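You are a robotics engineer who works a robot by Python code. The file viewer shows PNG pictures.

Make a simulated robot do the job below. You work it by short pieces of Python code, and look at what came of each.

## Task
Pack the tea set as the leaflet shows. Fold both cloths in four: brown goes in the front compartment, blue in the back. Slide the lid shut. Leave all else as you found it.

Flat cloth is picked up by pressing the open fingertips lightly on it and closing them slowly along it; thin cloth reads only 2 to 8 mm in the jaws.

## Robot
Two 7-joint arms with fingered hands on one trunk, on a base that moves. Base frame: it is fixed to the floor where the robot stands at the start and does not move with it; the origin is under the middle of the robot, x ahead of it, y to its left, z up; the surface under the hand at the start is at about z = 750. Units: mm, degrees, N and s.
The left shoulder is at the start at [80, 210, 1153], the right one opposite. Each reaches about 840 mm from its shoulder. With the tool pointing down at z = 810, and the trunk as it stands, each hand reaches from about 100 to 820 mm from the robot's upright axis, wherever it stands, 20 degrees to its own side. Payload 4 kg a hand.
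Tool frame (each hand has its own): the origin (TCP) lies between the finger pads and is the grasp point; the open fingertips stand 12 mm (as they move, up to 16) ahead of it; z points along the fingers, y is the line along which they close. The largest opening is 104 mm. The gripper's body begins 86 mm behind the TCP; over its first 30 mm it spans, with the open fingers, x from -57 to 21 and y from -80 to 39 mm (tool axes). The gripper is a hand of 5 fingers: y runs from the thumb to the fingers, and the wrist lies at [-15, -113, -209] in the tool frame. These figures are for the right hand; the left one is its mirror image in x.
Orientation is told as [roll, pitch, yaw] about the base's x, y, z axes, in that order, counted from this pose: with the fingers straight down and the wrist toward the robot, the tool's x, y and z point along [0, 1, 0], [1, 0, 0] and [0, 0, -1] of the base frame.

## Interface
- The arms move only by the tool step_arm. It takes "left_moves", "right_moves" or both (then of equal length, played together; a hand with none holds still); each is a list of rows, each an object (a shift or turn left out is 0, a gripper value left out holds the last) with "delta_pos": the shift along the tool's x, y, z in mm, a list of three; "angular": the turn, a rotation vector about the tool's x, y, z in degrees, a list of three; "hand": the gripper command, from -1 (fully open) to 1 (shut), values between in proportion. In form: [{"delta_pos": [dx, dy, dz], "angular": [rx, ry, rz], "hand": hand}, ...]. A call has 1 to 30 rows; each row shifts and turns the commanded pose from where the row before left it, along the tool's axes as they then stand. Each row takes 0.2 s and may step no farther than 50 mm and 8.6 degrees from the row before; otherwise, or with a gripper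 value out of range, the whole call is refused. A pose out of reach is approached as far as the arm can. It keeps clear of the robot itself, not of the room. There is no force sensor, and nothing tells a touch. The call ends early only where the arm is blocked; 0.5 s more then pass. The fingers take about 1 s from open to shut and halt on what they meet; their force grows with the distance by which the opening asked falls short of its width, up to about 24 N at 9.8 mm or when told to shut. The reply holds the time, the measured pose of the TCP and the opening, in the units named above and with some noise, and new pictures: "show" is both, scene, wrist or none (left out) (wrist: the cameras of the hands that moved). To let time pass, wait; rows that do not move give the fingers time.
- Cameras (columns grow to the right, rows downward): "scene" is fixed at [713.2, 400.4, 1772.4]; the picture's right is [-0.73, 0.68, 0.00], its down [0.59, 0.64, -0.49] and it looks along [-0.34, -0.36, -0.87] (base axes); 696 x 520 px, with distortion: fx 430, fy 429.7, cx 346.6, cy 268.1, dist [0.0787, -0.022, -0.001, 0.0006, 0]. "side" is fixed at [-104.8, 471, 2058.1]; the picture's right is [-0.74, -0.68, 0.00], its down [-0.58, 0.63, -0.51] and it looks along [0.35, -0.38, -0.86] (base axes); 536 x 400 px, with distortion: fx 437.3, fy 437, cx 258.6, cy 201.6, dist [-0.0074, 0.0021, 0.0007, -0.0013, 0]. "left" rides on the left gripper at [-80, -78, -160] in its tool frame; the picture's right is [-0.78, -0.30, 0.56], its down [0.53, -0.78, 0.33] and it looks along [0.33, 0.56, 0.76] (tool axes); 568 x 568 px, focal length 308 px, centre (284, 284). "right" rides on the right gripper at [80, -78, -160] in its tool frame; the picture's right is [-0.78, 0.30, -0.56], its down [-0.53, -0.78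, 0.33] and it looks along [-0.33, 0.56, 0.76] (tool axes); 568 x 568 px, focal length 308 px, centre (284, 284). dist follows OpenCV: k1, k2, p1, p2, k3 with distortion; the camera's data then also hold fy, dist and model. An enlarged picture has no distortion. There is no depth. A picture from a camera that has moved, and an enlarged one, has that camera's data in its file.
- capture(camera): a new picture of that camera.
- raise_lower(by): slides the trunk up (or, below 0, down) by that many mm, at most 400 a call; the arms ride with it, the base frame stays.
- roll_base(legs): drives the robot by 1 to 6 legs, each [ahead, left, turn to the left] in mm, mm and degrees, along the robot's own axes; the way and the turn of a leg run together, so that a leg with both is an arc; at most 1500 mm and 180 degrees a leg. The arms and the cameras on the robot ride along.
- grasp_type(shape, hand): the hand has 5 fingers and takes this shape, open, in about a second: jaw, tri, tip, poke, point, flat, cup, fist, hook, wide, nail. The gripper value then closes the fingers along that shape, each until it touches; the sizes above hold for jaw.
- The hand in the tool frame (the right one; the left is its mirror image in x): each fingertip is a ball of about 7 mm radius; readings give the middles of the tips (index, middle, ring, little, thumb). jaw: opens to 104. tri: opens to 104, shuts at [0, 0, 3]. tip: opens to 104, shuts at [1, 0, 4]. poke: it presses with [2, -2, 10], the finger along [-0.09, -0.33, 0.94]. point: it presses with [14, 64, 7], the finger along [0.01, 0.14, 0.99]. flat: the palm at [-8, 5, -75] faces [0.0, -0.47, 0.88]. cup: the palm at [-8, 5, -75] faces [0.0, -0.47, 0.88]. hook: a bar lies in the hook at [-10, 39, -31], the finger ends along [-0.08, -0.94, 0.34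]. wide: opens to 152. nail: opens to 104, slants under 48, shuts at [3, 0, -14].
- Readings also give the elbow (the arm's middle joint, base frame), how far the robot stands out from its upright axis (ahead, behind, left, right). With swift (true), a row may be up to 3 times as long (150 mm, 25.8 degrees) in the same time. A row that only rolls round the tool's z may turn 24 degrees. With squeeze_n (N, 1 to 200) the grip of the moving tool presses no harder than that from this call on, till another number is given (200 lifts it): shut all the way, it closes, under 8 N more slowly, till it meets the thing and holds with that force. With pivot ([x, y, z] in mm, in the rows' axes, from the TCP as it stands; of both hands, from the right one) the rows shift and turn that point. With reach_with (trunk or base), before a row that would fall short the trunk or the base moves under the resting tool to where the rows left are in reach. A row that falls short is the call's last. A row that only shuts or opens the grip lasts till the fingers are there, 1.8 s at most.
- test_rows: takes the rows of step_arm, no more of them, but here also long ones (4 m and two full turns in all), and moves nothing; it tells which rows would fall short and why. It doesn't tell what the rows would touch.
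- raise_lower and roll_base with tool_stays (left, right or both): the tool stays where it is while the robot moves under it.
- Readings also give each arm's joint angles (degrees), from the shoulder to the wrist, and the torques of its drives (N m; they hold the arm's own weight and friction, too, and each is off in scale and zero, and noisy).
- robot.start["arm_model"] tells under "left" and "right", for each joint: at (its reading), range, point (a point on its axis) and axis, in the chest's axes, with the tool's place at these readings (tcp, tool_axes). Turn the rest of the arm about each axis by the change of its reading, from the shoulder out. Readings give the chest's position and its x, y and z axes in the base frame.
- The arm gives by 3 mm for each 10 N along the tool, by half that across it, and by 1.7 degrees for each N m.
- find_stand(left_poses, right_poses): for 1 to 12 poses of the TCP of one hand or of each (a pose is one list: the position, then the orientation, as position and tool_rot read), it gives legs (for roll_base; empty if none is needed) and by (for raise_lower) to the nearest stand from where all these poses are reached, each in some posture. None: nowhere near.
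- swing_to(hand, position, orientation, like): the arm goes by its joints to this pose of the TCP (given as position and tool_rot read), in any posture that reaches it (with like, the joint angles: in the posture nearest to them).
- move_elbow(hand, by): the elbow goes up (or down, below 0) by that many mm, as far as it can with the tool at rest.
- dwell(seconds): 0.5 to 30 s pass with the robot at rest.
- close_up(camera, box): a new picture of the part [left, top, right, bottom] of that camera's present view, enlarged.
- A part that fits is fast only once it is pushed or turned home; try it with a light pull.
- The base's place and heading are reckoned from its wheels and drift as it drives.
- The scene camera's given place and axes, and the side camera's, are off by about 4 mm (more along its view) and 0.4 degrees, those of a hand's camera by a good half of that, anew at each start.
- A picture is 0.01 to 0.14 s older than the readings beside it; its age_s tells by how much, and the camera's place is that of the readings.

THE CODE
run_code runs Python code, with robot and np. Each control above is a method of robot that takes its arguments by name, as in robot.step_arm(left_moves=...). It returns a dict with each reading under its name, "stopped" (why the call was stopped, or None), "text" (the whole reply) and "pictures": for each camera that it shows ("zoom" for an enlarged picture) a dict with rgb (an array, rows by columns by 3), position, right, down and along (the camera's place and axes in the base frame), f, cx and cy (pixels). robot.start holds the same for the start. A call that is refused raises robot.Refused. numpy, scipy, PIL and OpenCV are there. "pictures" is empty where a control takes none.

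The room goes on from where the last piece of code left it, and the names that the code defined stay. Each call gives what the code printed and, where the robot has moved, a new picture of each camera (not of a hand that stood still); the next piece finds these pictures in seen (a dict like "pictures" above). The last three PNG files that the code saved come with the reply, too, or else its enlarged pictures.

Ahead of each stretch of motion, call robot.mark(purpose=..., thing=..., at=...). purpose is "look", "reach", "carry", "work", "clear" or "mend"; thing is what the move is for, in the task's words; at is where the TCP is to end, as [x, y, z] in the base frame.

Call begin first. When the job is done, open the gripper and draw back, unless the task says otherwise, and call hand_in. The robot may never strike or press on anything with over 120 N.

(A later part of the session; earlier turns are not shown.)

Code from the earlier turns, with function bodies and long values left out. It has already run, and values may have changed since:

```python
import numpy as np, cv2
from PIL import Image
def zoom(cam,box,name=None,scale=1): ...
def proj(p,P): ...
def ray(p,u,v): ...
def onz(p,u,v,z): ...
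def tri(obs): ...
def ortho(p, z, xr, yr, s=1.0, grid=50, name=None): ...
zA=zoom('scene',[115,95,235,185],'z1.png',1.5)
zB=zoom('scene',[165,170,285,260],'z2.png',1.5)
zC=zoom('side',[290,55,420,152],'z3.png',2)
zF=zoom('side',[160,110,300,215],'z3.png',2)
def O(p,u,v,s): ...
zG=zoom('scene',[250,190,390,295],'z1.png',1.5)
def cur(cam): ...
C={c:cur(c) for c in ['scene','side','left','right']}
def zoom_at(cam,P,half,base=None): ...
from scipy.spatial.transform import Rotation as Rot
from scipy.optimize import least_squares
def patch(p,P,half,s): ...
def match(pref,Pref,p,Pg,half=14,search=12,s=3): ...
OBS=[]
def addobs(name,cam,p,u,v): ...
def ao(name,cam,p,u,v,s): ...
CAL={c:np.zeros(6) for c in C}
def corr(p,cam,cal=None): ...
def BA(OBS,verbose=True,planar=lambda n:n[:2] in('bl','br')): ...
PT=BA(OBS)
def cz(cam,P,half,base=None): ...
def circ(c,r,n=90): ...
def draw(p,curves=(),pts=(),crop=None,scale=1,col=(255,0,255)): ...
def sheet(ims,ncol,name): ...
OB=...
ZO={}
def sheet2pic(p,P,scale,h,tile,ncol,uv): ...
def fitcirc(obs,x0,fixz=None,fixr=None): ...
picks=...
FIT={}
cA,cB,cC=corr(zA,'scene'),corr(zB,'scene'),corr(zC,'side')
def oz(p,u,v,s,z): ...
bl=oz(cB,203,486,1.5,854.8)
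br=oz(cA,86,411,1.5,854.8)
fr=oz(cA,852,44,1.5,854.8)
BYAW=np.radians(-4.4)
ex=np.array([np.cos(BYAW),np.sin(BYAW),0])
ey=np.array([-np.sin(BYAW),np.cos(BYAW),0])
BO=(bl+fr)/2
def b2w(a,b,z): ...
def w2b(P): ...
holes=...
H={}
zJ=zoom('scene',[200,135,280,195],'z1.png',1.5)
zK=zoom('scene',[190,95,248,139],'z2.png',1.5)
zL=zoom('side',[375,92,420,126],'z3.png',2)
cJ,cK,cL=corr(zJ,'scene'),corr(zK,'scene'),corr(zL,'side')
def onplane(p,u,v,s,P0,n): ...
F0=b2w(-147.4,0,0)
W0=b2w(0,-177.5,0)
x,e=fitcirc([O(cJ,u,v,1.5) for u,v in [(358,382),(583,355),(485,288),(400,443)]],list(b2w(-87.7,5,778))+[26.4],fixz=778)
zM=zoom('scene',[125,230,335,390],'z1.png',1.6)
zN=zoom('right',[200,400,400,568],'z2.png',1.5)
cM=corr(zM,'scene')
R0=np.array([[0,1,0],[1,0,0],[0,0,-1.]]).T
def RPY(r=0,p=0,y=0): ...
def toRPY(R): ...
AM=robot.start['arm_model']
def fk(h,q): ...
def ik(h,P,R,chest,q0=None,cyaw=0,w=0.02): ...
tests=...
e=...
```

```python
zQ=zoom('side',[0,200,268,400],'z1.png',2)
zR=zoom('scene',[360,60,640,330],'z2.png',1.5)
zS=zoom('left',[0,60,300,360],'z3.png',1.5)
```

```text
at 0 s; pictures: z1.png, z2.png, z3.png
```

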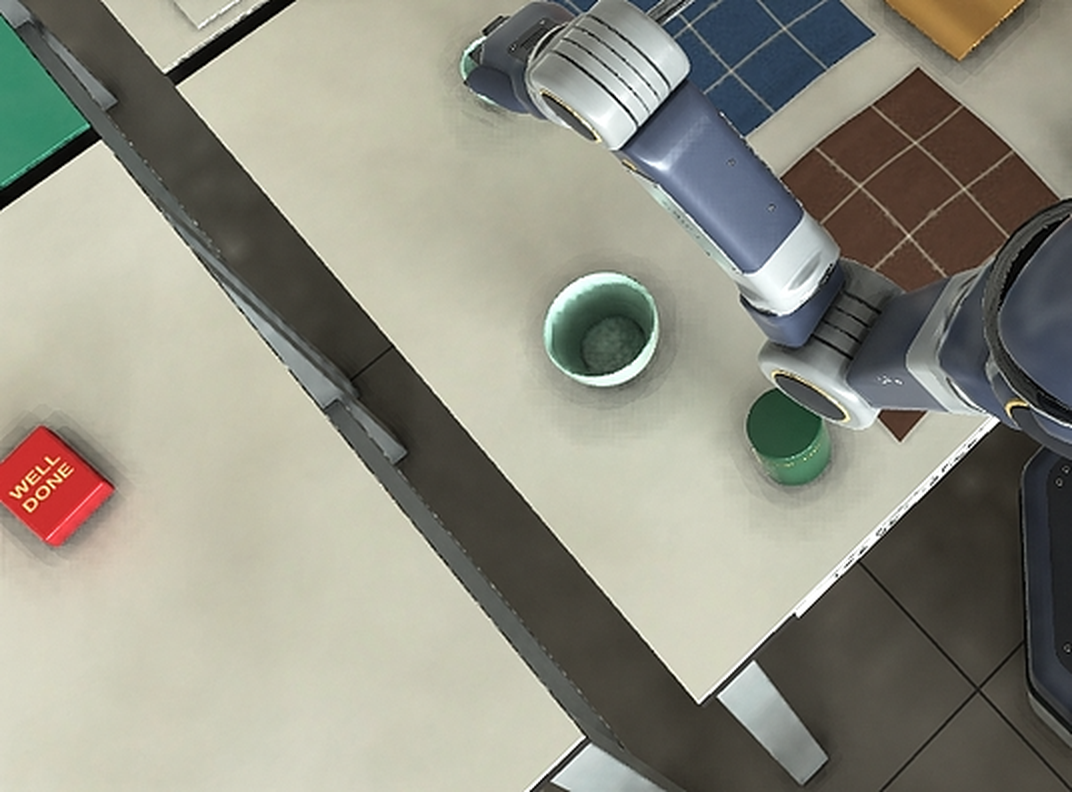

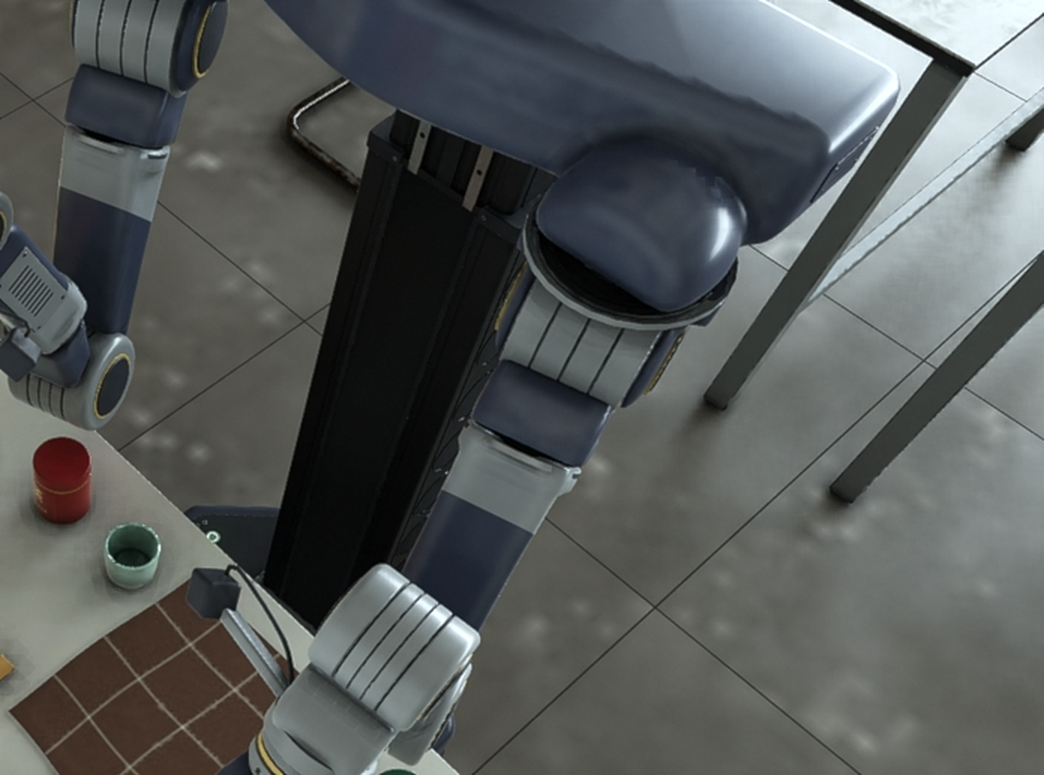

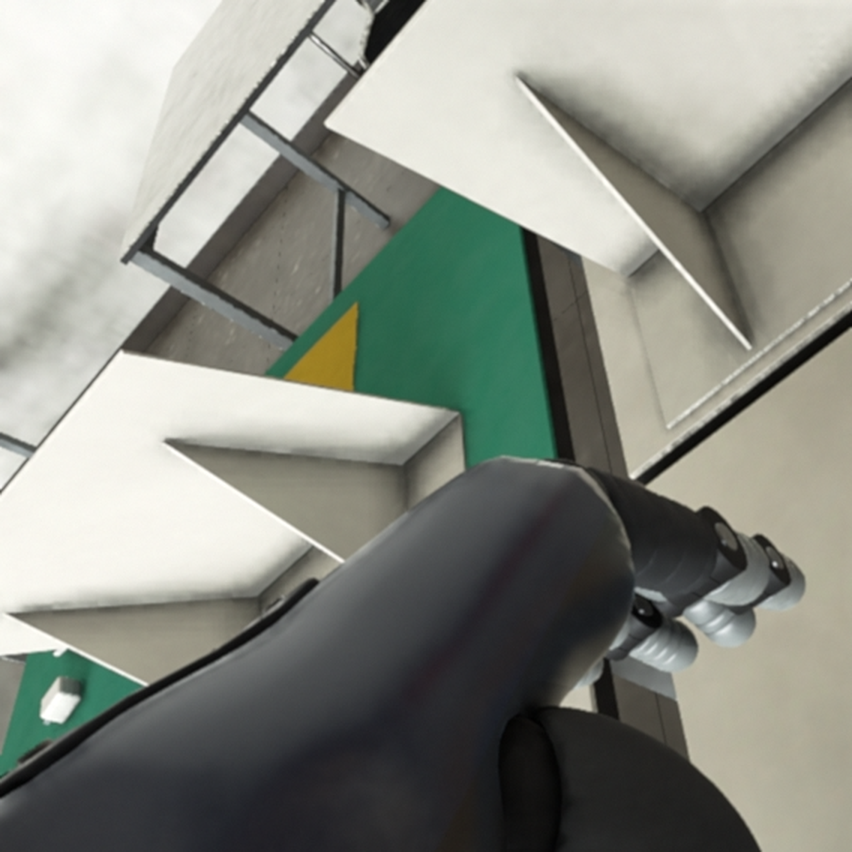

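```python
st=robot.start
def pose(r,h): return np.array(r[h+'_position'],float),RPY(*r[h+'_tool_rot'])
Pr,Rr=pose(st,'right'); Pl,Rl=pose(st,'left')
def tool(P,pr): return pr[1].T@(P-pr[0])
for uv,x in [((808,596),13),((792,661),13),((745,700),8),((695,585),-4),((711,649),-4)]:
    print('idx',tool(onplane(cB,*uv,1.5,Pr+Rr[:,0]*x,Rr[:,0]),(Pr,Rr)))
cS=corr(zS,'left')
for uv in [(728,542),(770,555)]:
    print('Lidx',tool(onplane(cS,*uv,1.5,Pl+Rl[:,0]*-13,Rl[:,0]),(Pl,Rl)))
cN=corr(zN,'right');cG=corr(zG,'scene');cF=corr(zF,'side')
X,e=tri([O(cN,196,255,1.5),O(cG,320,208,1.5),O(cF,816,400,2)]); print('thumb pin',tool(X,(Pr,Rr)),e)
# side views of the hand: rectify on the plane x=0 of the tool
def planeview(p,pr,x=0,yr=(-130,110),zr=(-170,30),s=2.5):
    ys=np.arange(yr[0],yr[1],1/s); zs=np.arange(zr[0],zr[1],1/s)
    Z,Y=np.meshgrid(zs,ys,indexing='ij')
    W=pr[0]+np.stack([np.full_like(Y,x),Y,Z],-1)@pr[1].T
    uv=proj(p,W).astype(np.float32); im=cv2.remap(p['rgb'],uv[...,0],uv[...,1],cv2.INTER_CUBIC); ov=im.copy()
    for y in range(-120,120,20):
        c=int((y-yr[0])*s); cv2.line(ov,(c,0),(c,im.shape[0]),(255,255,0),1); cv2.putText(im,str(y),(c+1,12),0,0.4,(255,0,255),1)
    for z in range(-160,40,20):
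        r=int((z-zr[0])*s); cv2.line(ov,(0,r),(im.shape[1],r),(255,255,0),1); cv2.putText(im,str(z),(1,r-2),0,0.4,(255,0,255),1)
    return cv2.addWeighted(im,0.7,ov,0.3,0)
a=planeview(cz('scene',Pr+[0,0,60],70),(Pr,Rr),3); b=planeview(cz('side',Pr+[0,0,60],60),(Pr,Rr),3); c=planeview(corr(C['right'],'right'),(Pr,Rr),3)
sheet([a,b,c],3,'o1.png')
```

```text
idx [ 13.   38.4 -29.6]
idx [13. 48. -9.]
idx [ 8.  61.7  1. ]
idx [ -4.   59.4 -37.3]
idx [-4.  61.2 -9.3]
Lidx [-13.   46.4 -33.7]
Lidx [-13.   52.5 -15.7]
thumb pin [ 11.4 -55.4 -20.3] [np.float64(0.6437028848014126), np.float64(1.3059026692776643), np.float64(1.4494869564229087)]
at 0 s; pictures: o1.png
```

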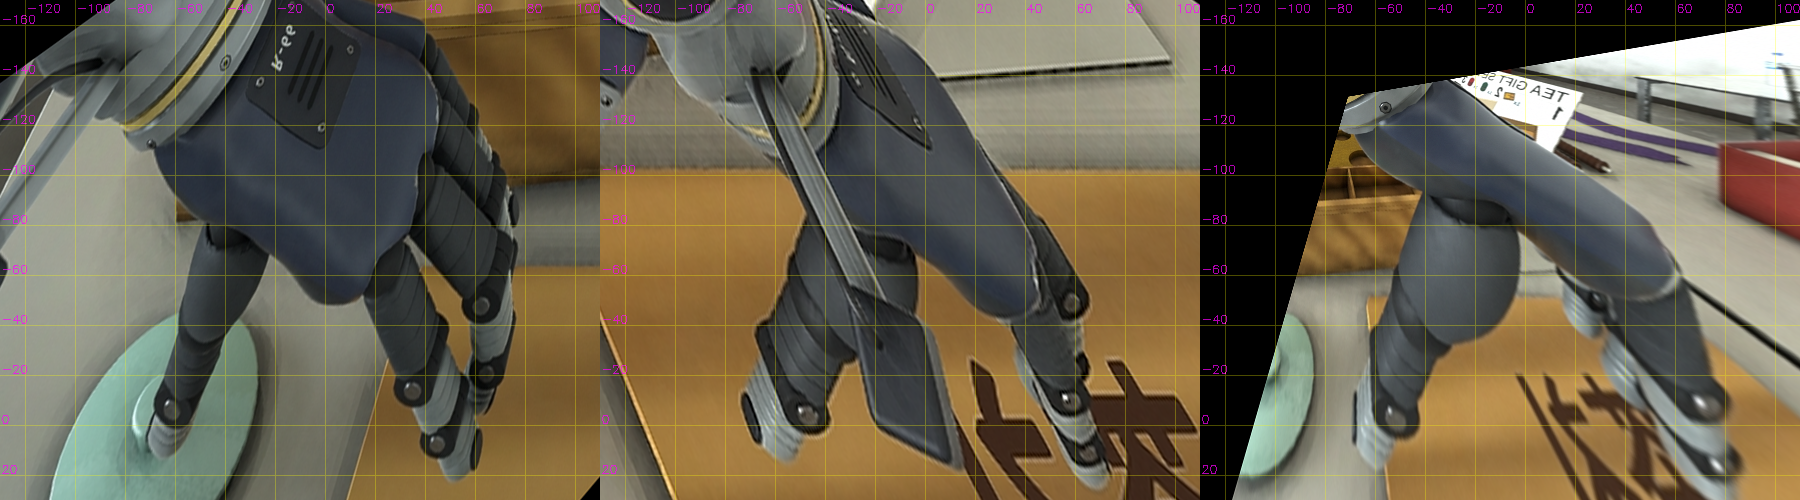

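```python
def TP(yaw,pitch=0,roll=0):
    # yaw about the vertical; pitch>0: fingers lean toward the tool's +y; roll>0: fingers lean toward the tool's +x
    return Rot.from_euler('z',yaw,degrees=True).as_matrix()@Rot.from_euler('y',-pitch,degrees=True).as_matrix()@Rot.from_euler('x',roll,degrees=True).as_matrix()@R0
def toTP(R):
    y,p,r=Rot.from_matrix(R@R0.T).as_euler('ZYX',degrees=True); return np.array([y,-p,r])
CMD={'left':np.array([502,272,981.5,0,0,0,104.]),'right':np.array([455.4,-123.6,956,0,0,0,104.])}
def W(P=None,yaw=None,pitch=None,roll=None,o=None,v=None,r=None): return dict(P=P,yaw=yaw,pitch=pitch,roll=roll,o=o,v=v,r=r)
def expand(s,wps,v0=230,r0=40):
    pts=[np.array(s,float)];vs=[];rs=[0]
    for w in wps:
        q=pts[-1].copy()
        if w['P'] is not None:q[:3]=w['P']
        for k,i in(('yaw',3),('pitch',4),('roll',5),('o',6)):
            if w[k] is not None:q[i]=w[k]
        pts.append(q);vs.append(w['v'] or v0);rs.append(r0 if w['r'] is None else w['r'])
    return pts,vs,rs
def met(d): return max(np.linalg.norm(d[:3]),5.7*np.linalg.norm(d[3:6]),1.5*abs(d[6]))
def plan(s,wps,acc=500,n=None):
    pts,vs,rs=expand(s,wps)
    D=[pts[0]];V=[vs[0]]
    for i in range(1,len(pts)):
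        a,b=pts[i-1],pts[i]; L=max(met(b-a),1e-6)
        last=i==len(pts)-1
        if not last:
            c=pts[i+1];L2=max(met(c-b),1e-6)
            e=b+(a-b)*min(rs[i]/L,0.5); f=b+(c-b)*min(rs[i]/L2,0.5)
        else: e=b
        p0=D[-1];m=max(2,int(met(e-p0)/1.0))
        for t in np.linspace(0,1,m+1)[1:]: D.append(p0+(e-p0)*t);V.append(vs[i-1])
        if not last:
            m=max(2,int(met(b-e)+met(f-b)))
            for t in np.linspace(0,1,m+1)[1:]: D.append((1-t)**2*e+2*t*(1-t)*b+t*t*f);V.append(vs[i-1]*(1-t)+vs[i]*t)
    D=np.array(D);V=np.array(V,float);ds=np.array([met(d) for d in np.diff(D,axis=0)])+1e-9
    V[0]=V[-1]=15
    for i in range(1,len(V)):V[i]=min(V[i],np.sqrt(V[i-1]**2+2*acc*ds[i-1]))
    for i in range(len(V)-2,-1,-1):V[i]=min(V[i],np.sqrt(V[i+1]**2+2*acc*ds[i]))
    T=np.concatenate([[0],np.cumsum(ds/((V[1:]+V[:-1])/2))])
    k=max(int(np.ceil(T[-1]/0.2)),n or 1)
    ts=np.linspace(0,T[-1],k+1)
    return np.stack([np.interp(ts,T,D[:,j]) for j in range(7)],1)
def rows_of(Q):
    out=[]
    for a,b in zip(Q[:-1],Q[1:]):
        Ra,Rb=TP(*a[3:6]),TP(*b[3:6])
        out.append({'delta_pos':[float(x) for x in Ra.T@(b[:3]-a[:3])],'angular':[float(x) for x in Rot.from_matrix(Ra.T@Rb).as_rotvec(degrees=True)],'hand':float(np.clip(1-b[6]/52,-1,1))})
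    return out
LAST=[robot.start]
def report(r,hs=('left','right')):
    for h in hs:
        P,R=pose(r,h); o=toTP(R)
        print(h,'P',P,'ypr',o,'err',P-CMD[h][:3],np.round(np.degrees(Rot.from_matrix(R@TP(*CMD[h][3:6]).T).as_rotvec()),1),'open',r[h+'_opening'],'q',r[h+'_joint angles'],'el',r[h+'_elbow'])
    print('t',r['t'],'chest',r['chest position'],'base',r['robot x, y, heading'],'stopped',r['stopped'])
def plans(left,right,acc=500):
    Q={h:plan(CMD[h],w,acc) for h,w in(('left',left),('right',right)) if w}
    n=max(len(q) for q in Q.values())-1
    return {h:plan(CMD[h],w,acc,n) for h,w in(('left',left),('right',right)) if w}
def play(Q,**kw):
    n=len(next(iter(Q.values())))-1; parts=int(np.ceil(n/30)); cuts=np.linspace(0,n,parts+1).round().astype(int)
    for a,b in zip(cuts[:-1],cuts[1:]):
        r=robot.step_arm(**{h+'_moves':rows_of(q[a:b+1]) for h,q in Q.items()},**kw)
        for h,q in Q.items(): CMD[h]=q[b].copy()
        LAST[0]=r
        if r['stopped']:
            print('STOPPED',r['stopped']); print(r['text']); break
    report(r,Q.keys()); return r
def go(left=None,right=None,acc=500,**kw): return play(plans(left,right,acc),**kw)
def dry(left=None,right=None,step=None):
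    Q=plans(left,right); n=len(next(iter(Q.values())))-1
    idx=np.unique(np.linspace(0,n,min(n,30)+1).round().astype(int))
    r=robot.test_rows(**{h+'_moves':rows_of(q[idx]) for h,q in Q.items()}); print(n,'rows:',r['text']); return r
def grip_tcp(h,c,z,yaw,pitch=0,roll=0,off=(-2.5,0,3)):
    # TCP such that the tool point off lies at (c,z)
    off=np.array(off,float)*([1,1,1] if h=='right' else [-1,1,1])
    return np.array([c[0],c[1],z])-TP(yaw,pitch,roll)@off
g=grip_tcp('right',FIT['red'],812,-30,6); hr=grip_tcp('right',H['red'],818,-112,6)
dry(right=[W(g+[0,0,70],-30,6,o=80),W(g),W(g+[0,0,150]),W(hr+[0,0,130],-112),W(hr)])
dry(left=[W([300,620,1000],40)])
```

```text
26 rows: right hand would fall short: row 5, 6, 7, 23 (row 5: joint 1, 6 at its end (1 is at the shoulder); short by 20.0 mm and 3.0 degrees; another posture of the arm reaches the last pose; with reach_with the robot looks for a place from which the rows are in reach)
right fingertips at the last pose, as now bent (base frame): [[471.0, -715.0, 825.0], [455.0, -710.0, 824.0], [439.0, -703.0, 828.0], [427.0, -693.0, 847.0], [509.0, -605.0, 814.0]]
11 rows: every row is in reach
left fingertips at the last pose, as now bent (base frame): [[348.0, 653.0, 998.0], [338.0, 666.0, 997.0], [328.0, 680.0, 1001.0], [316.0, 689.0, 1020.0], [254.0, 582.0, 999.0]]
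at 0 s; pictures: scene, side
```

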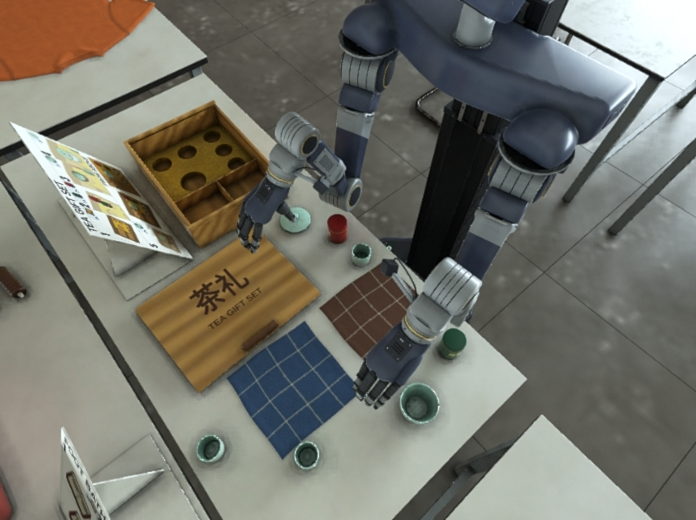

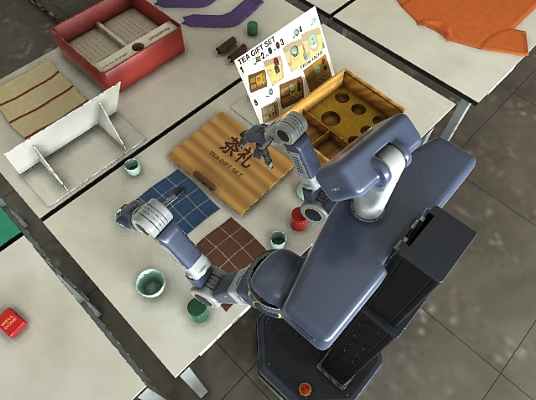

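```python
def sh(wps,d):
    return [dict(w,P=None if w['P'] is None else np.array(w['P'],float)-d) for w in wps]
def dryq(left=None,right=None):
    Q=plans(left,right); n=len(next(iter(Q.values())))-1
    idx=np.unique(np.linspace(0,n,min(n,30)+1).round().astype(int))
    r=robot.test_rows(**{h+'_moves':rows_of(q[idx]) for h,q in Q.items()})
    return str(n)+' rows: '+' / '.join(l[:230] for l in r['text'].split('\n') if 'fingertips' not in l)
for dz in(50,80,110):
  for yw in(-30,0):
    g=grip_tcp('right',FIT['red'],812,yw,6)
    w=[W(g+[0,0,60],yw,6,o=80),W(g,r=0),W(g+[0,0,70]),W([400,-330,950],-50),W(hr+[0,0,130],-112),W(hr)]
    print(dz,yw,dryq(right=sh(w,[0,0,dz])))
```

```text
50 -30 26 rows: every row is in reach
50 0 26 rows: right hand would fall short: row 10, 11 (row 10: the arm would meet the robot's body; short by 24.0 mm and 5.0 degrees; another posture of the arm reaches the last pose; with reach_with the robot looks for a place from which the r
80 -30 26 rows: every row is in reach
80 0 27 rows: every row is in reach
110 -30 27 rows: every row is in reach
110 0 27 rows: every row is in reach
at 0 s; pictures: scene, side
```

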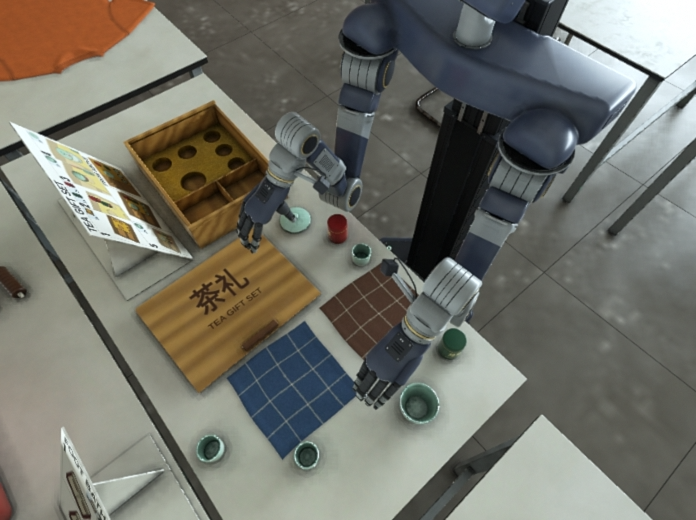

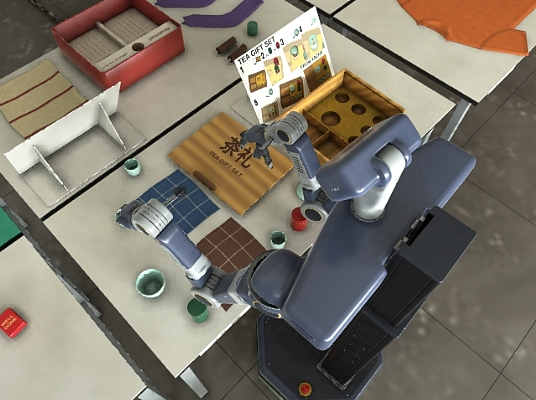

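```python
g=grip_tcp('right',FIT['red'],813,-30,6)
robot.mark(purpose='reach',thing='red tea tin',at=list(map(float,g)))
r=robot.raise_lower(by=55,tool_stays='both'); report(r)
print(dryq(left=[W([310,630,1020],48)],right=[W(g+[0,0,45],-30,6,o=80)]))
r=go(left=[W([310,630,1020],48)],right=[W(g+[8,0,75],-28,6,o=80),W(g+[0,0,40],-30,6,o=80)])
print(r['right_fingertips'])
```

```text
left P [502.3 272.  981.2] ypr [ 0.  -0.1 -0.1] err [ 0.3  0.  -0.3] [-0.1  0.1  0. ] open 104.2 q [14.9, 32.8, -1.1, 108.6, 9.2, -105.1, -8.5] el [220.4, 249.3, 944.4]
right P [ 455.6 -124.   955.6] ypr [ 0.  -0.1 -0.1] err [ 0.2 -0.4 -0.4] [-0.1  0.1  0. ] open 103.4 q [-22.7, 22.4, 8.6, 118.3, -11.8, -103.8, 7.0] el [169.1, -170.0, 924.9]
t 1.3 chest [3.7, -0.4, 1207.9] base [-0.3, 2.7, 0.0] stopped None
11 rows: every row is in reach
left P [ 310.3  630.6 1023.4] ypr [48.  -0.1 -0.2] err [0.3 0.6 3.4] [-0.2 -0.1  0. ] open 104.2 q [54.7, 47.7, 17.7, 95.5, 0.6, -107.1, -22.4] el [204.3, 376.6, 994.6]
right P [ 263.1 -115.9  856.8] ypr [-29.9   6.   -0.1] err [ 2.1 -1.3  0.8] [-0.1  0.   0.1] open 82.2 q [-46.4, -19.8, -17.7, 129.2, -51.4, -105.3, 76.5] el [1.7, -299.6, 930.1]
t 4.5 chest [0.8, 1.5, 1206.4] base [-0.3, 2.7, 0.0] stopped None
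[[5.7, 47.1, 3.5], [-10.9, 47.0, 3.7], [-26.7, 48.4, -0.1], [-43.2, 48.0, -15.1], [-0.5, -48.0, 3.1]]
at 5 s; pictures: scene, right, left, side
```

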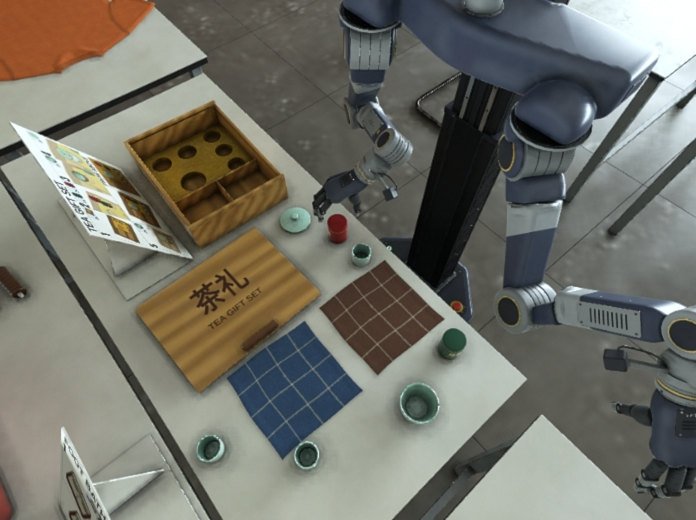

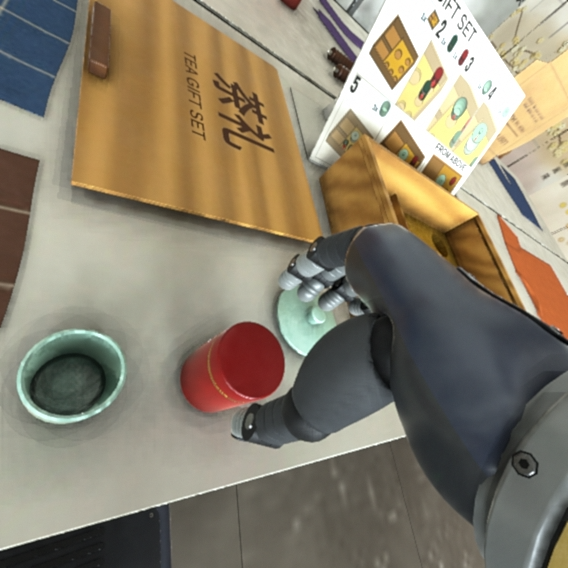

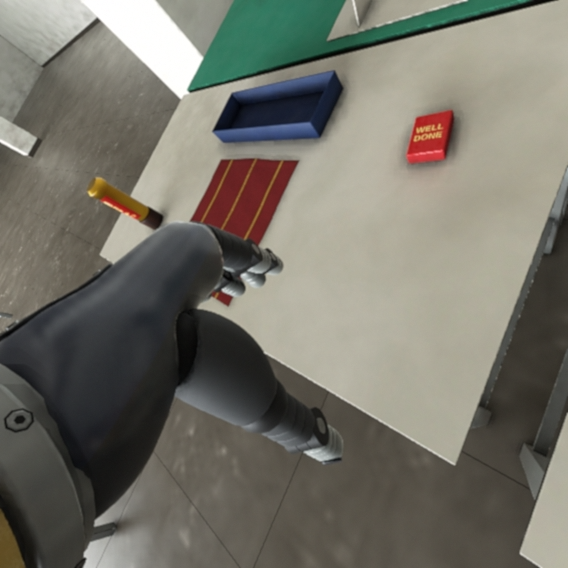

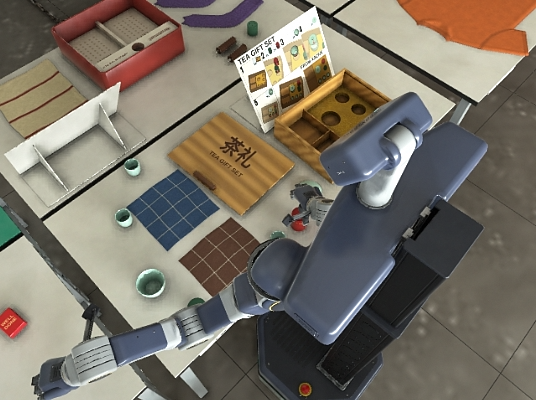

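```python
REF={}
for n,c,p,u,v in OBS:
    if c=='scene' and n[:2] in('bl','br','lt'): REF[n]=(p,u,v)
def add_view(cam,names,half=60,thr=0.85,store=True):
    base=cur(cam); out=[]
    for n in names:
        if n not in PT: continue
        P=PT[n]; cb=corr(base,cam)
        if (P-cb['position'])@cb['along']<30: continue
        u,v=proj(cb,P)
        if not(15<u<553 and 15<v<553): continue
        z=zoom_at(cam,P,half,cb); zc=corr(z,cam)
        pr=corr(REF[n][0],'scene'); Pref=onz(pr,REF[n][1],REF[n][2],P[2])
        Q,sc=match(pr,Pref,zc,P)
        if sc>thr:
            if store: addobs(n,cam,z,*proj(zc,Q))
            out.append((n,Q-P,zc,proj(zc,Q))); print(n,np.round(Q-P,1)[:2],round(float(sc),2))
    return out
add_view('right',list(REF))
zz=zoom('right',[300,0,540,240],'z1.png',1.8)
pr=corr(cur('right'),'right')
im=draw(pr,[circ(FIT[n][:3],FIT[n][3],40) for n in('red','cup1','blid')],pts=[PT[n] for n in('hda','hdb','hdc','hdd')]+[b2w(a*147.4,b*186.5,854.8) for a in(-1,1) for b in(-1,1)]+[[418.1,-6.3,771.4]],scale=2)
Image.fromarray(im).save('o1.png')
```

```text
blc2 [-1.2 -0.6] 0.99
brc0 [-0.2 -0.5] 0.99
lt0 [-1.8 -0.4] 0.99
lt1 [-1.8 -0.3] 0.99
lt2 [-1.8 -0.3] 0.99
lt3 [-1.9 -0. ] 0.99
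lt4 [-2.7  0.2] 0.98
lt5 [-2.3  0.2] 0.99
lt6 [-1.9  0.2] 0.99
at 5 s; pictures: z1.png, o1.png
```

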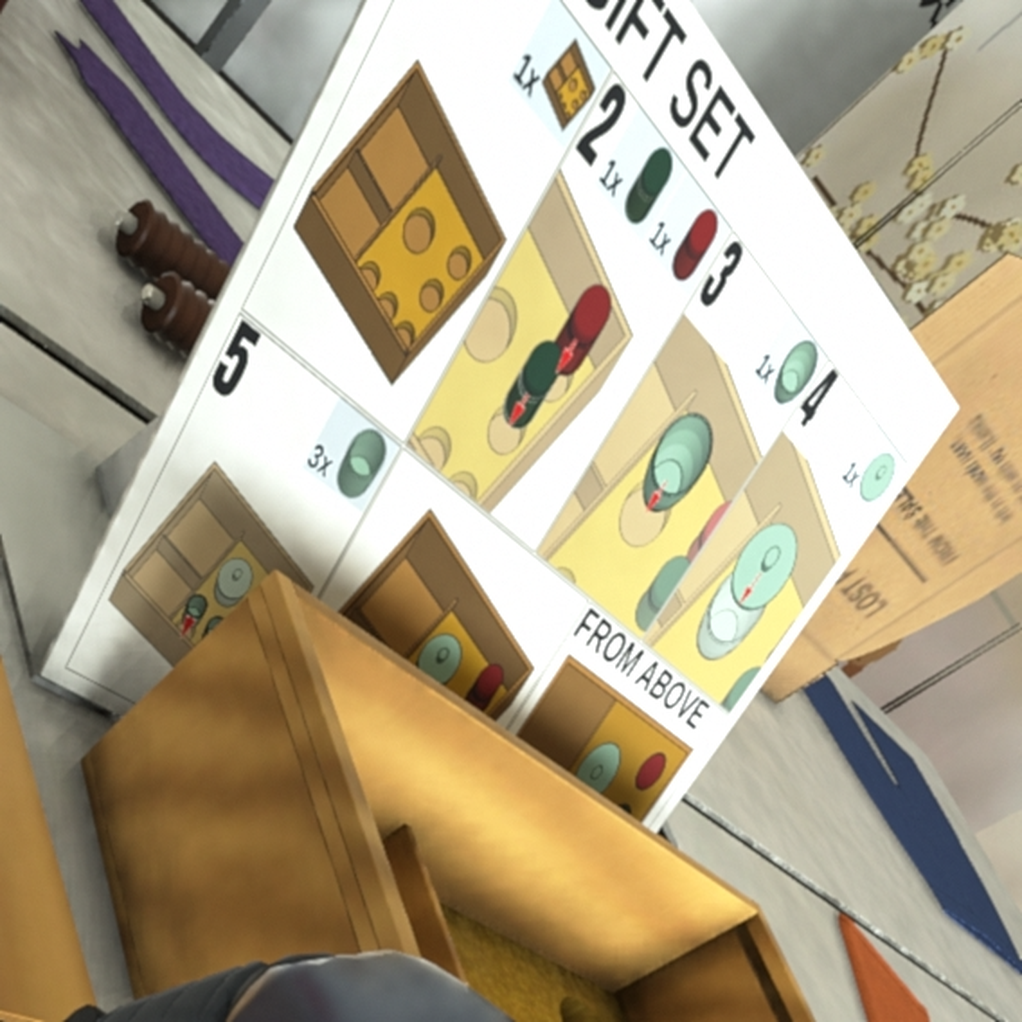

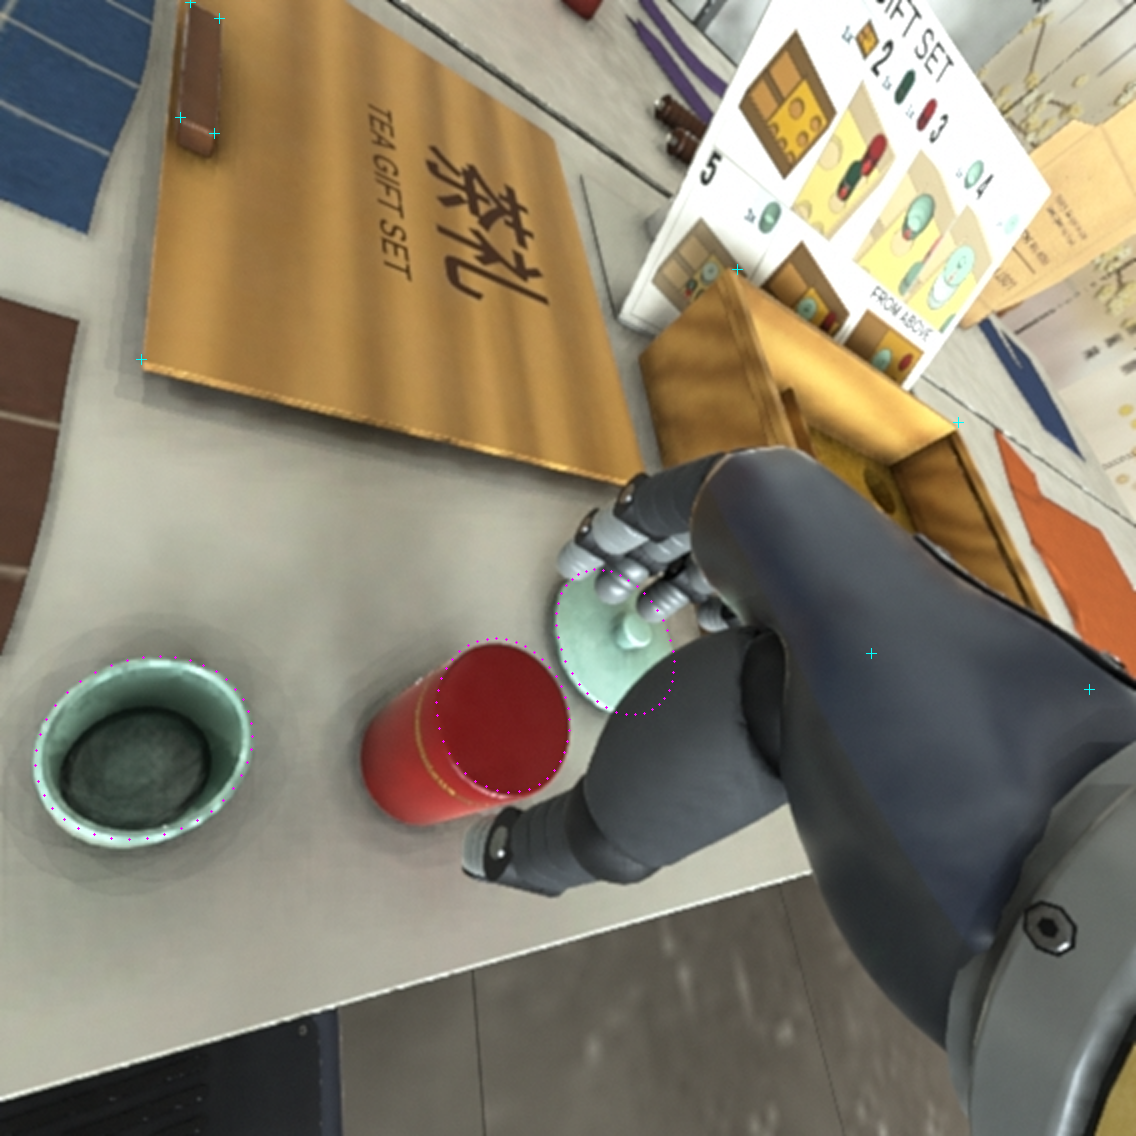

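```python
bl_=b2w(147.4,186.5,854.8); fl_=b2w(-147.4,186.5,854.8); br_=b2w(147.4,-186.5,854.8); fr_=b2w(-147.4,-186.5,854.8)
ZB={}; ims=[]
for n,P in(('bx_bl',bl_),('bx_fl',fl_),('bx_br',br_)):
    for c,h in(('scene',22),('side',17),('right',30)):
        if n=='bx_fl' and c=='right': ims.append(np.zeros((400,400,3),np.uint8)); continue
        z=zoom_at(c,P,h,corr(cur(c),c)); ZB[n,c]=(z,P)
        ims.append(draw(corr(z,c),pts=[P],crop=(P,200)))
sheet(ims,3,'o1.png')
```

```text
at 5 s; pictures: o1.png
```

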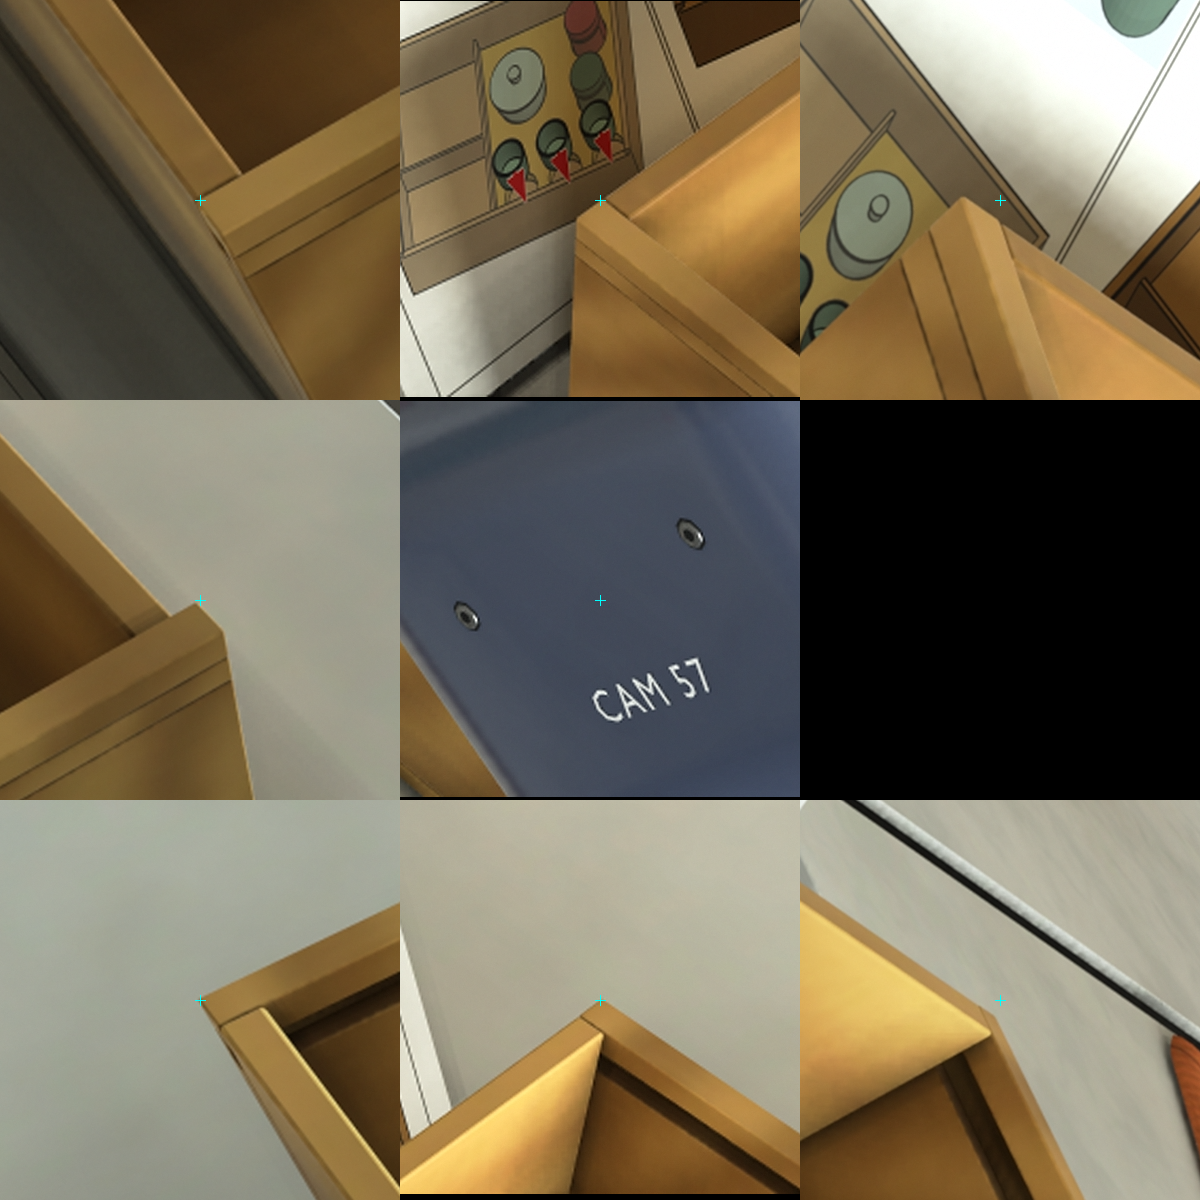

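```python
for k,(n,c,uv) in [(0,('bx_bl','scene',(221,236))),(1,('bx_bl','side',(577,218))),(2,('bx_bl','right',(965,197))),(6,('bx_br','scene',(201,1000))),(7,('bx_br','side',(600,1000))),(8,('bx_br','right',(996,1016)))]:
    z,P=ZB[n,c]; addobs(n,c,z,*sheet2pic(corr(z,c),P,1,200,k,3,uv))
z,P=ZB['bx_fl','scene']; flobs=(z,*sheet2pic(corr(z,'scene'),P,1,200,3,3,(223,631)))
old=dict(PT); oldCAL=dict(CAL)
PT=BA(OBS)
for n in('bl4','br0','lt2','hda','bx_bl','bx_br','bx_fr','h_red','h_green','h_bowl','divT'): print(n,PT[n],PT[n]-old.get(n,PT[n]))
zt=np.mean([PT[n][2] for n in('bx_bl','bx_br','bx_fr')])
fl=onz(corr(flobs[0],'scene'),*flobs[1:],zt); print('fl',fl)
print(np.linalg.norm(PT['bx_bl']-PT['bx_br']),np.linalg.norm(fl-PT['bx_fr']),np.linalg.norm(fl-PT['bx_bl']),np.linalg.norm(PT['bx_fr']-PT['bx_br']))
```

```text
rms 0.4949139476581103 zt 752.2583765878011
scene [ 3.2 -3.1 -4.3  0.2  0.1 -0.3]
side [-2.   1.6 -0.4 -0.2 -0.   0.1]
left [-1.4  1.7  2.3 -0.2 -0.1 -0.1]
right [-0.1  2.2 -0.   0.   0.1 -0. ]
bl4 [619.3 121.7 752.3] [-0.7  1.7 -0.8]
br0 [399.9 127.7 752.3] [-1.2  1.7 -0.7]
lt2 [ 583.1 -134.9  770.2] [-0.7  1.  -1.1]
hda [554.4 -24.2 783.3] [-0.8  1.3 -0.9]
bx_bl [ 567.6 -343.3  851.9] [0. 0. 0.]
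bx_br [ 537.8 -724.1  852. ] [-0.8 -1.3 -2.6]
bx_fr [ 243.2 -701.   852.6] [-1.5 -1.2 -2.4]
h_red [ 484.8 -659.   775.3] [-0.8 -0.9 -2.6]
h_green [ 401.6 -652.   775.9] [-1.1 -0.9 -2.6]
h_bowl [ 452.1 -541.8  775.5] [-1.  -0.5 -2.3]
divT [ 407.9 -475.5  799.9] [-1.1 -0.2 -2. ]
fl [ 273.  -320.2  852.2]
381.92858388742803 382.0246265267991 295.4959741796363 295.49488711131886
at 5 s; pictures: none, as the robot has not moved
```

```python
def refit_box():
    global BO,ex,ey,BYAW,ZTOP,ZINS
    ZTOP=np.mean([PT[n][2] for n in('bx_bl','bx_br','bx_fr')]); ZINS=ZTOP-76.7
    fl=onz(corr(flobs[0],'scene'),*flobs[1:],ZTOP)
    BO=(fl+PT['bx_bl']+PT['bx_br']+PT['bx_fr'])/4; BO[2]=0
    d=(PT['bx_bl']+fl-PT['bx_br']-PT['bx_fr']); BYAW=np.arctan2(d[1],d[0])-np.pi/2
    ex=np.array([np.cos(BYAW),np.sin(BYAW),0]); ey=np.array([-np.sin(BYAW),np.cos(BYAW),0])
    raw={'red':zA,'green':zA,'c3':zA,'c2':zA,'bowl':zB}
    for n,(p,l) in holes.items():
        H[n],e=fitcirc([O(corr(raw[n],'scene'),u,v,1.5) for u,v in l],H[n],fixz=ZINS)
    H['c1'],e=fitcirc([O(corr(zJ,'scene'),u,v,1.5) for u,v in [(358,382),(583,355),(485,288),(400,443)]],H['c1'],fixz=ZINS)
    print(BO,np.degrees(BYAW),ZTOP)
    for n in H: print(n,H[n],w2b(H[n][:3]))
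refit_box()
# the objects' old enlargements were corrected with oldCAL: swap in the new correction
def recorr(p,cam):
    q=dict(p); b=corr(C[cam],cam)
    for k in('position','right','down','along'): q[k]=b[k]
    return q
OBJOBS={}
for k,(n,o) in enumerate(OB.items()):
    OBJOBS[n]=[]
    for j,(c,sc) in enumerate([('scene',1),('side',1.3)]):
        OBJOBS[n]+=[(c,ZO[n,c],*sheet2pic(ZO[n,c],o[:3],sc,130,2*k+j,6,uv)) for uv in picks[n][j]]
def refit_obj():
    for n in OBJOBS:
        fz={'red':821.5,'green':821.5,'cup1':793.7,'cup2':793.7,'cup3':793.7}.get(n)
        FIT[n],e=fitcirc([(recorr(p,c),u,v) for c,p,u,v in OBJOBS[n]],FIT[n],fixz=fz); print(n,FIT[n],round(e,1))
refit_obj()
g=grip_tcp('right',FIT['red'],811,-30,6)
print(g)
r=go(right=[W(g-[1,-0.7,0],v=120)])
print(r['right_fingertips'])
```

```text
[ 405.4 -522.1    0. ] -4.46922079953698 852.1735326414524
red [ 484.7 -658.9  775.5   28.7] [  89.7 -130.2  775.5]
green [ 401.4 -652.6  775.5   28.8] [   6.1 -130.4  775.5]
c3 [ 306.8 -657.3  775.5   26.4] [ -87.8 -142.5  775.5]
c2 [ 312.1 -585.7  775.5   26.5] [-88.1 -70.7 775.5]
bowl [ 451.9 -542.1  775.5   37.4] [ 47.8 -16.2 775.5]
c1 [ 317.8 -513.6  775.5   26.6] [-88.1   1.6 775.5]
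red [ 258.2 -117.1  821.5   26.9] 1.5
green [281.9 316.2 821.5  27.2] 0.9
bowl [445.  356.8 807.7  41.7] 0.7
cup1 [261.7 -16.3 793.7  25.4] 0.9
cup2 [693.7 267.3 793.7  25.8] 0.9
cup3 [833.8 116.5 793.7  25.4] 0.9
blid [ 310.9 -240.1  758.3   43.8] 2.1
[ 259.2 -114.8  814. ]
right P [ 258.8 -115.5  812.2] ypr [-29.9   6.   -0.2] err [ 0.6 -1.4 -1.8] [-0.2  0.1  0.1] open 82.2 q [-46.0, -24.1, -17.1, 122.5, -50.6, -97.3, 83.9] el [-12.5, -312.8, 941.0]
t 5.5 chest [0.8, 1.5, 1206.4] base [-0.3, 2.7, 0.0] stopped None
[[5.7, 47.1, 3.5], [-10.9, 47.0, 3.7], [-26.7, 48.4, -0.1], [-43.2, 48.0, -15.1], [-0.5, -48.0, 3.1]]
at 6 s; pictures: scene, right, side
```

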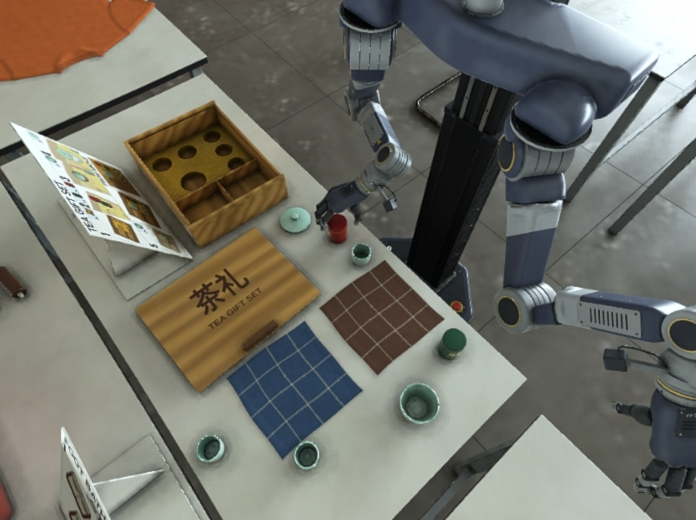

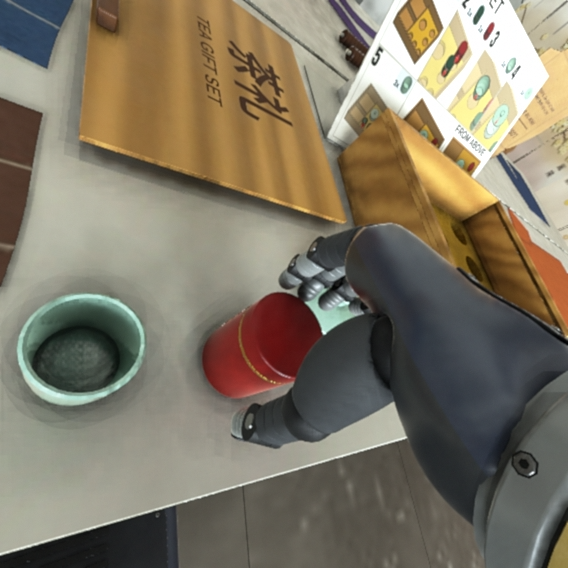

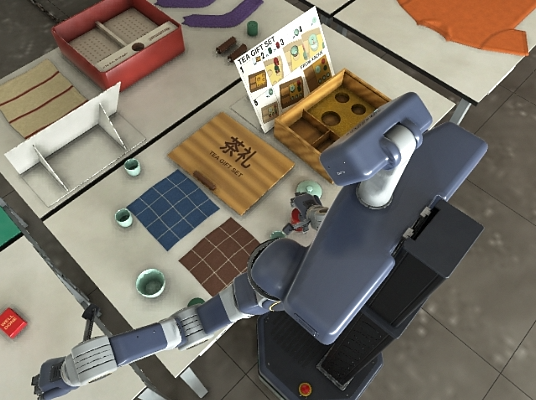

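```python
def grip(h,o,n=1,**kw):
    hs=[h] if isinstance(h,str) else h
    Q={}
    for k in hs:
        q=np.tile(CMD[k],(n+1,1)); q[:,6]=np.linspace(CMD[k][6],o,n+1); Q[k]=q
    r=play(Q,**kw)
    for k in hs: print(k,r[k+'_fingertips'])
    return r
r=grip('right',42,squeeze_n=12)
Pr,Rr=pose(r,'right')
a=planeview(cz('scene',Pr+[0,0,20],45),(Pr,Rr),6,yr=(-90,90),zr=(-110,70),s=3.5)
b=draw(cz('right',Pr,130),[circ(FIT['red'][:3],26.8,40),circ([*FIT['red'][:2],751],26.5,40)])
sheet([a,b],2,'o1.png')
```

```text
right P [ 258.8 -115.3  812.6] ypr [-29.9   5.9  -0.1] err [ 0.6 -1.2 -1.4] [-0.   0.1  0.1] open 47.2 q [-46.0, -24.1, -17.1, 122.6, -50.5, -97.3, 83.8] el [-12.5, -312.8, 941.0]
t 7.0 chest [0.8, 1.5, 1206.4] base [-0.3, 2.7, 0.0] stopped None
right [[5.8, 30.1, 4.5], [-10.7, 31.2, 3.7], [-27.5, 24.3, 0.7], [-43.5, 25.6, -13.1], [-0.3, -33.3, 3.0]]
at 7 s; pictures: scene, right, side, o1.png
```

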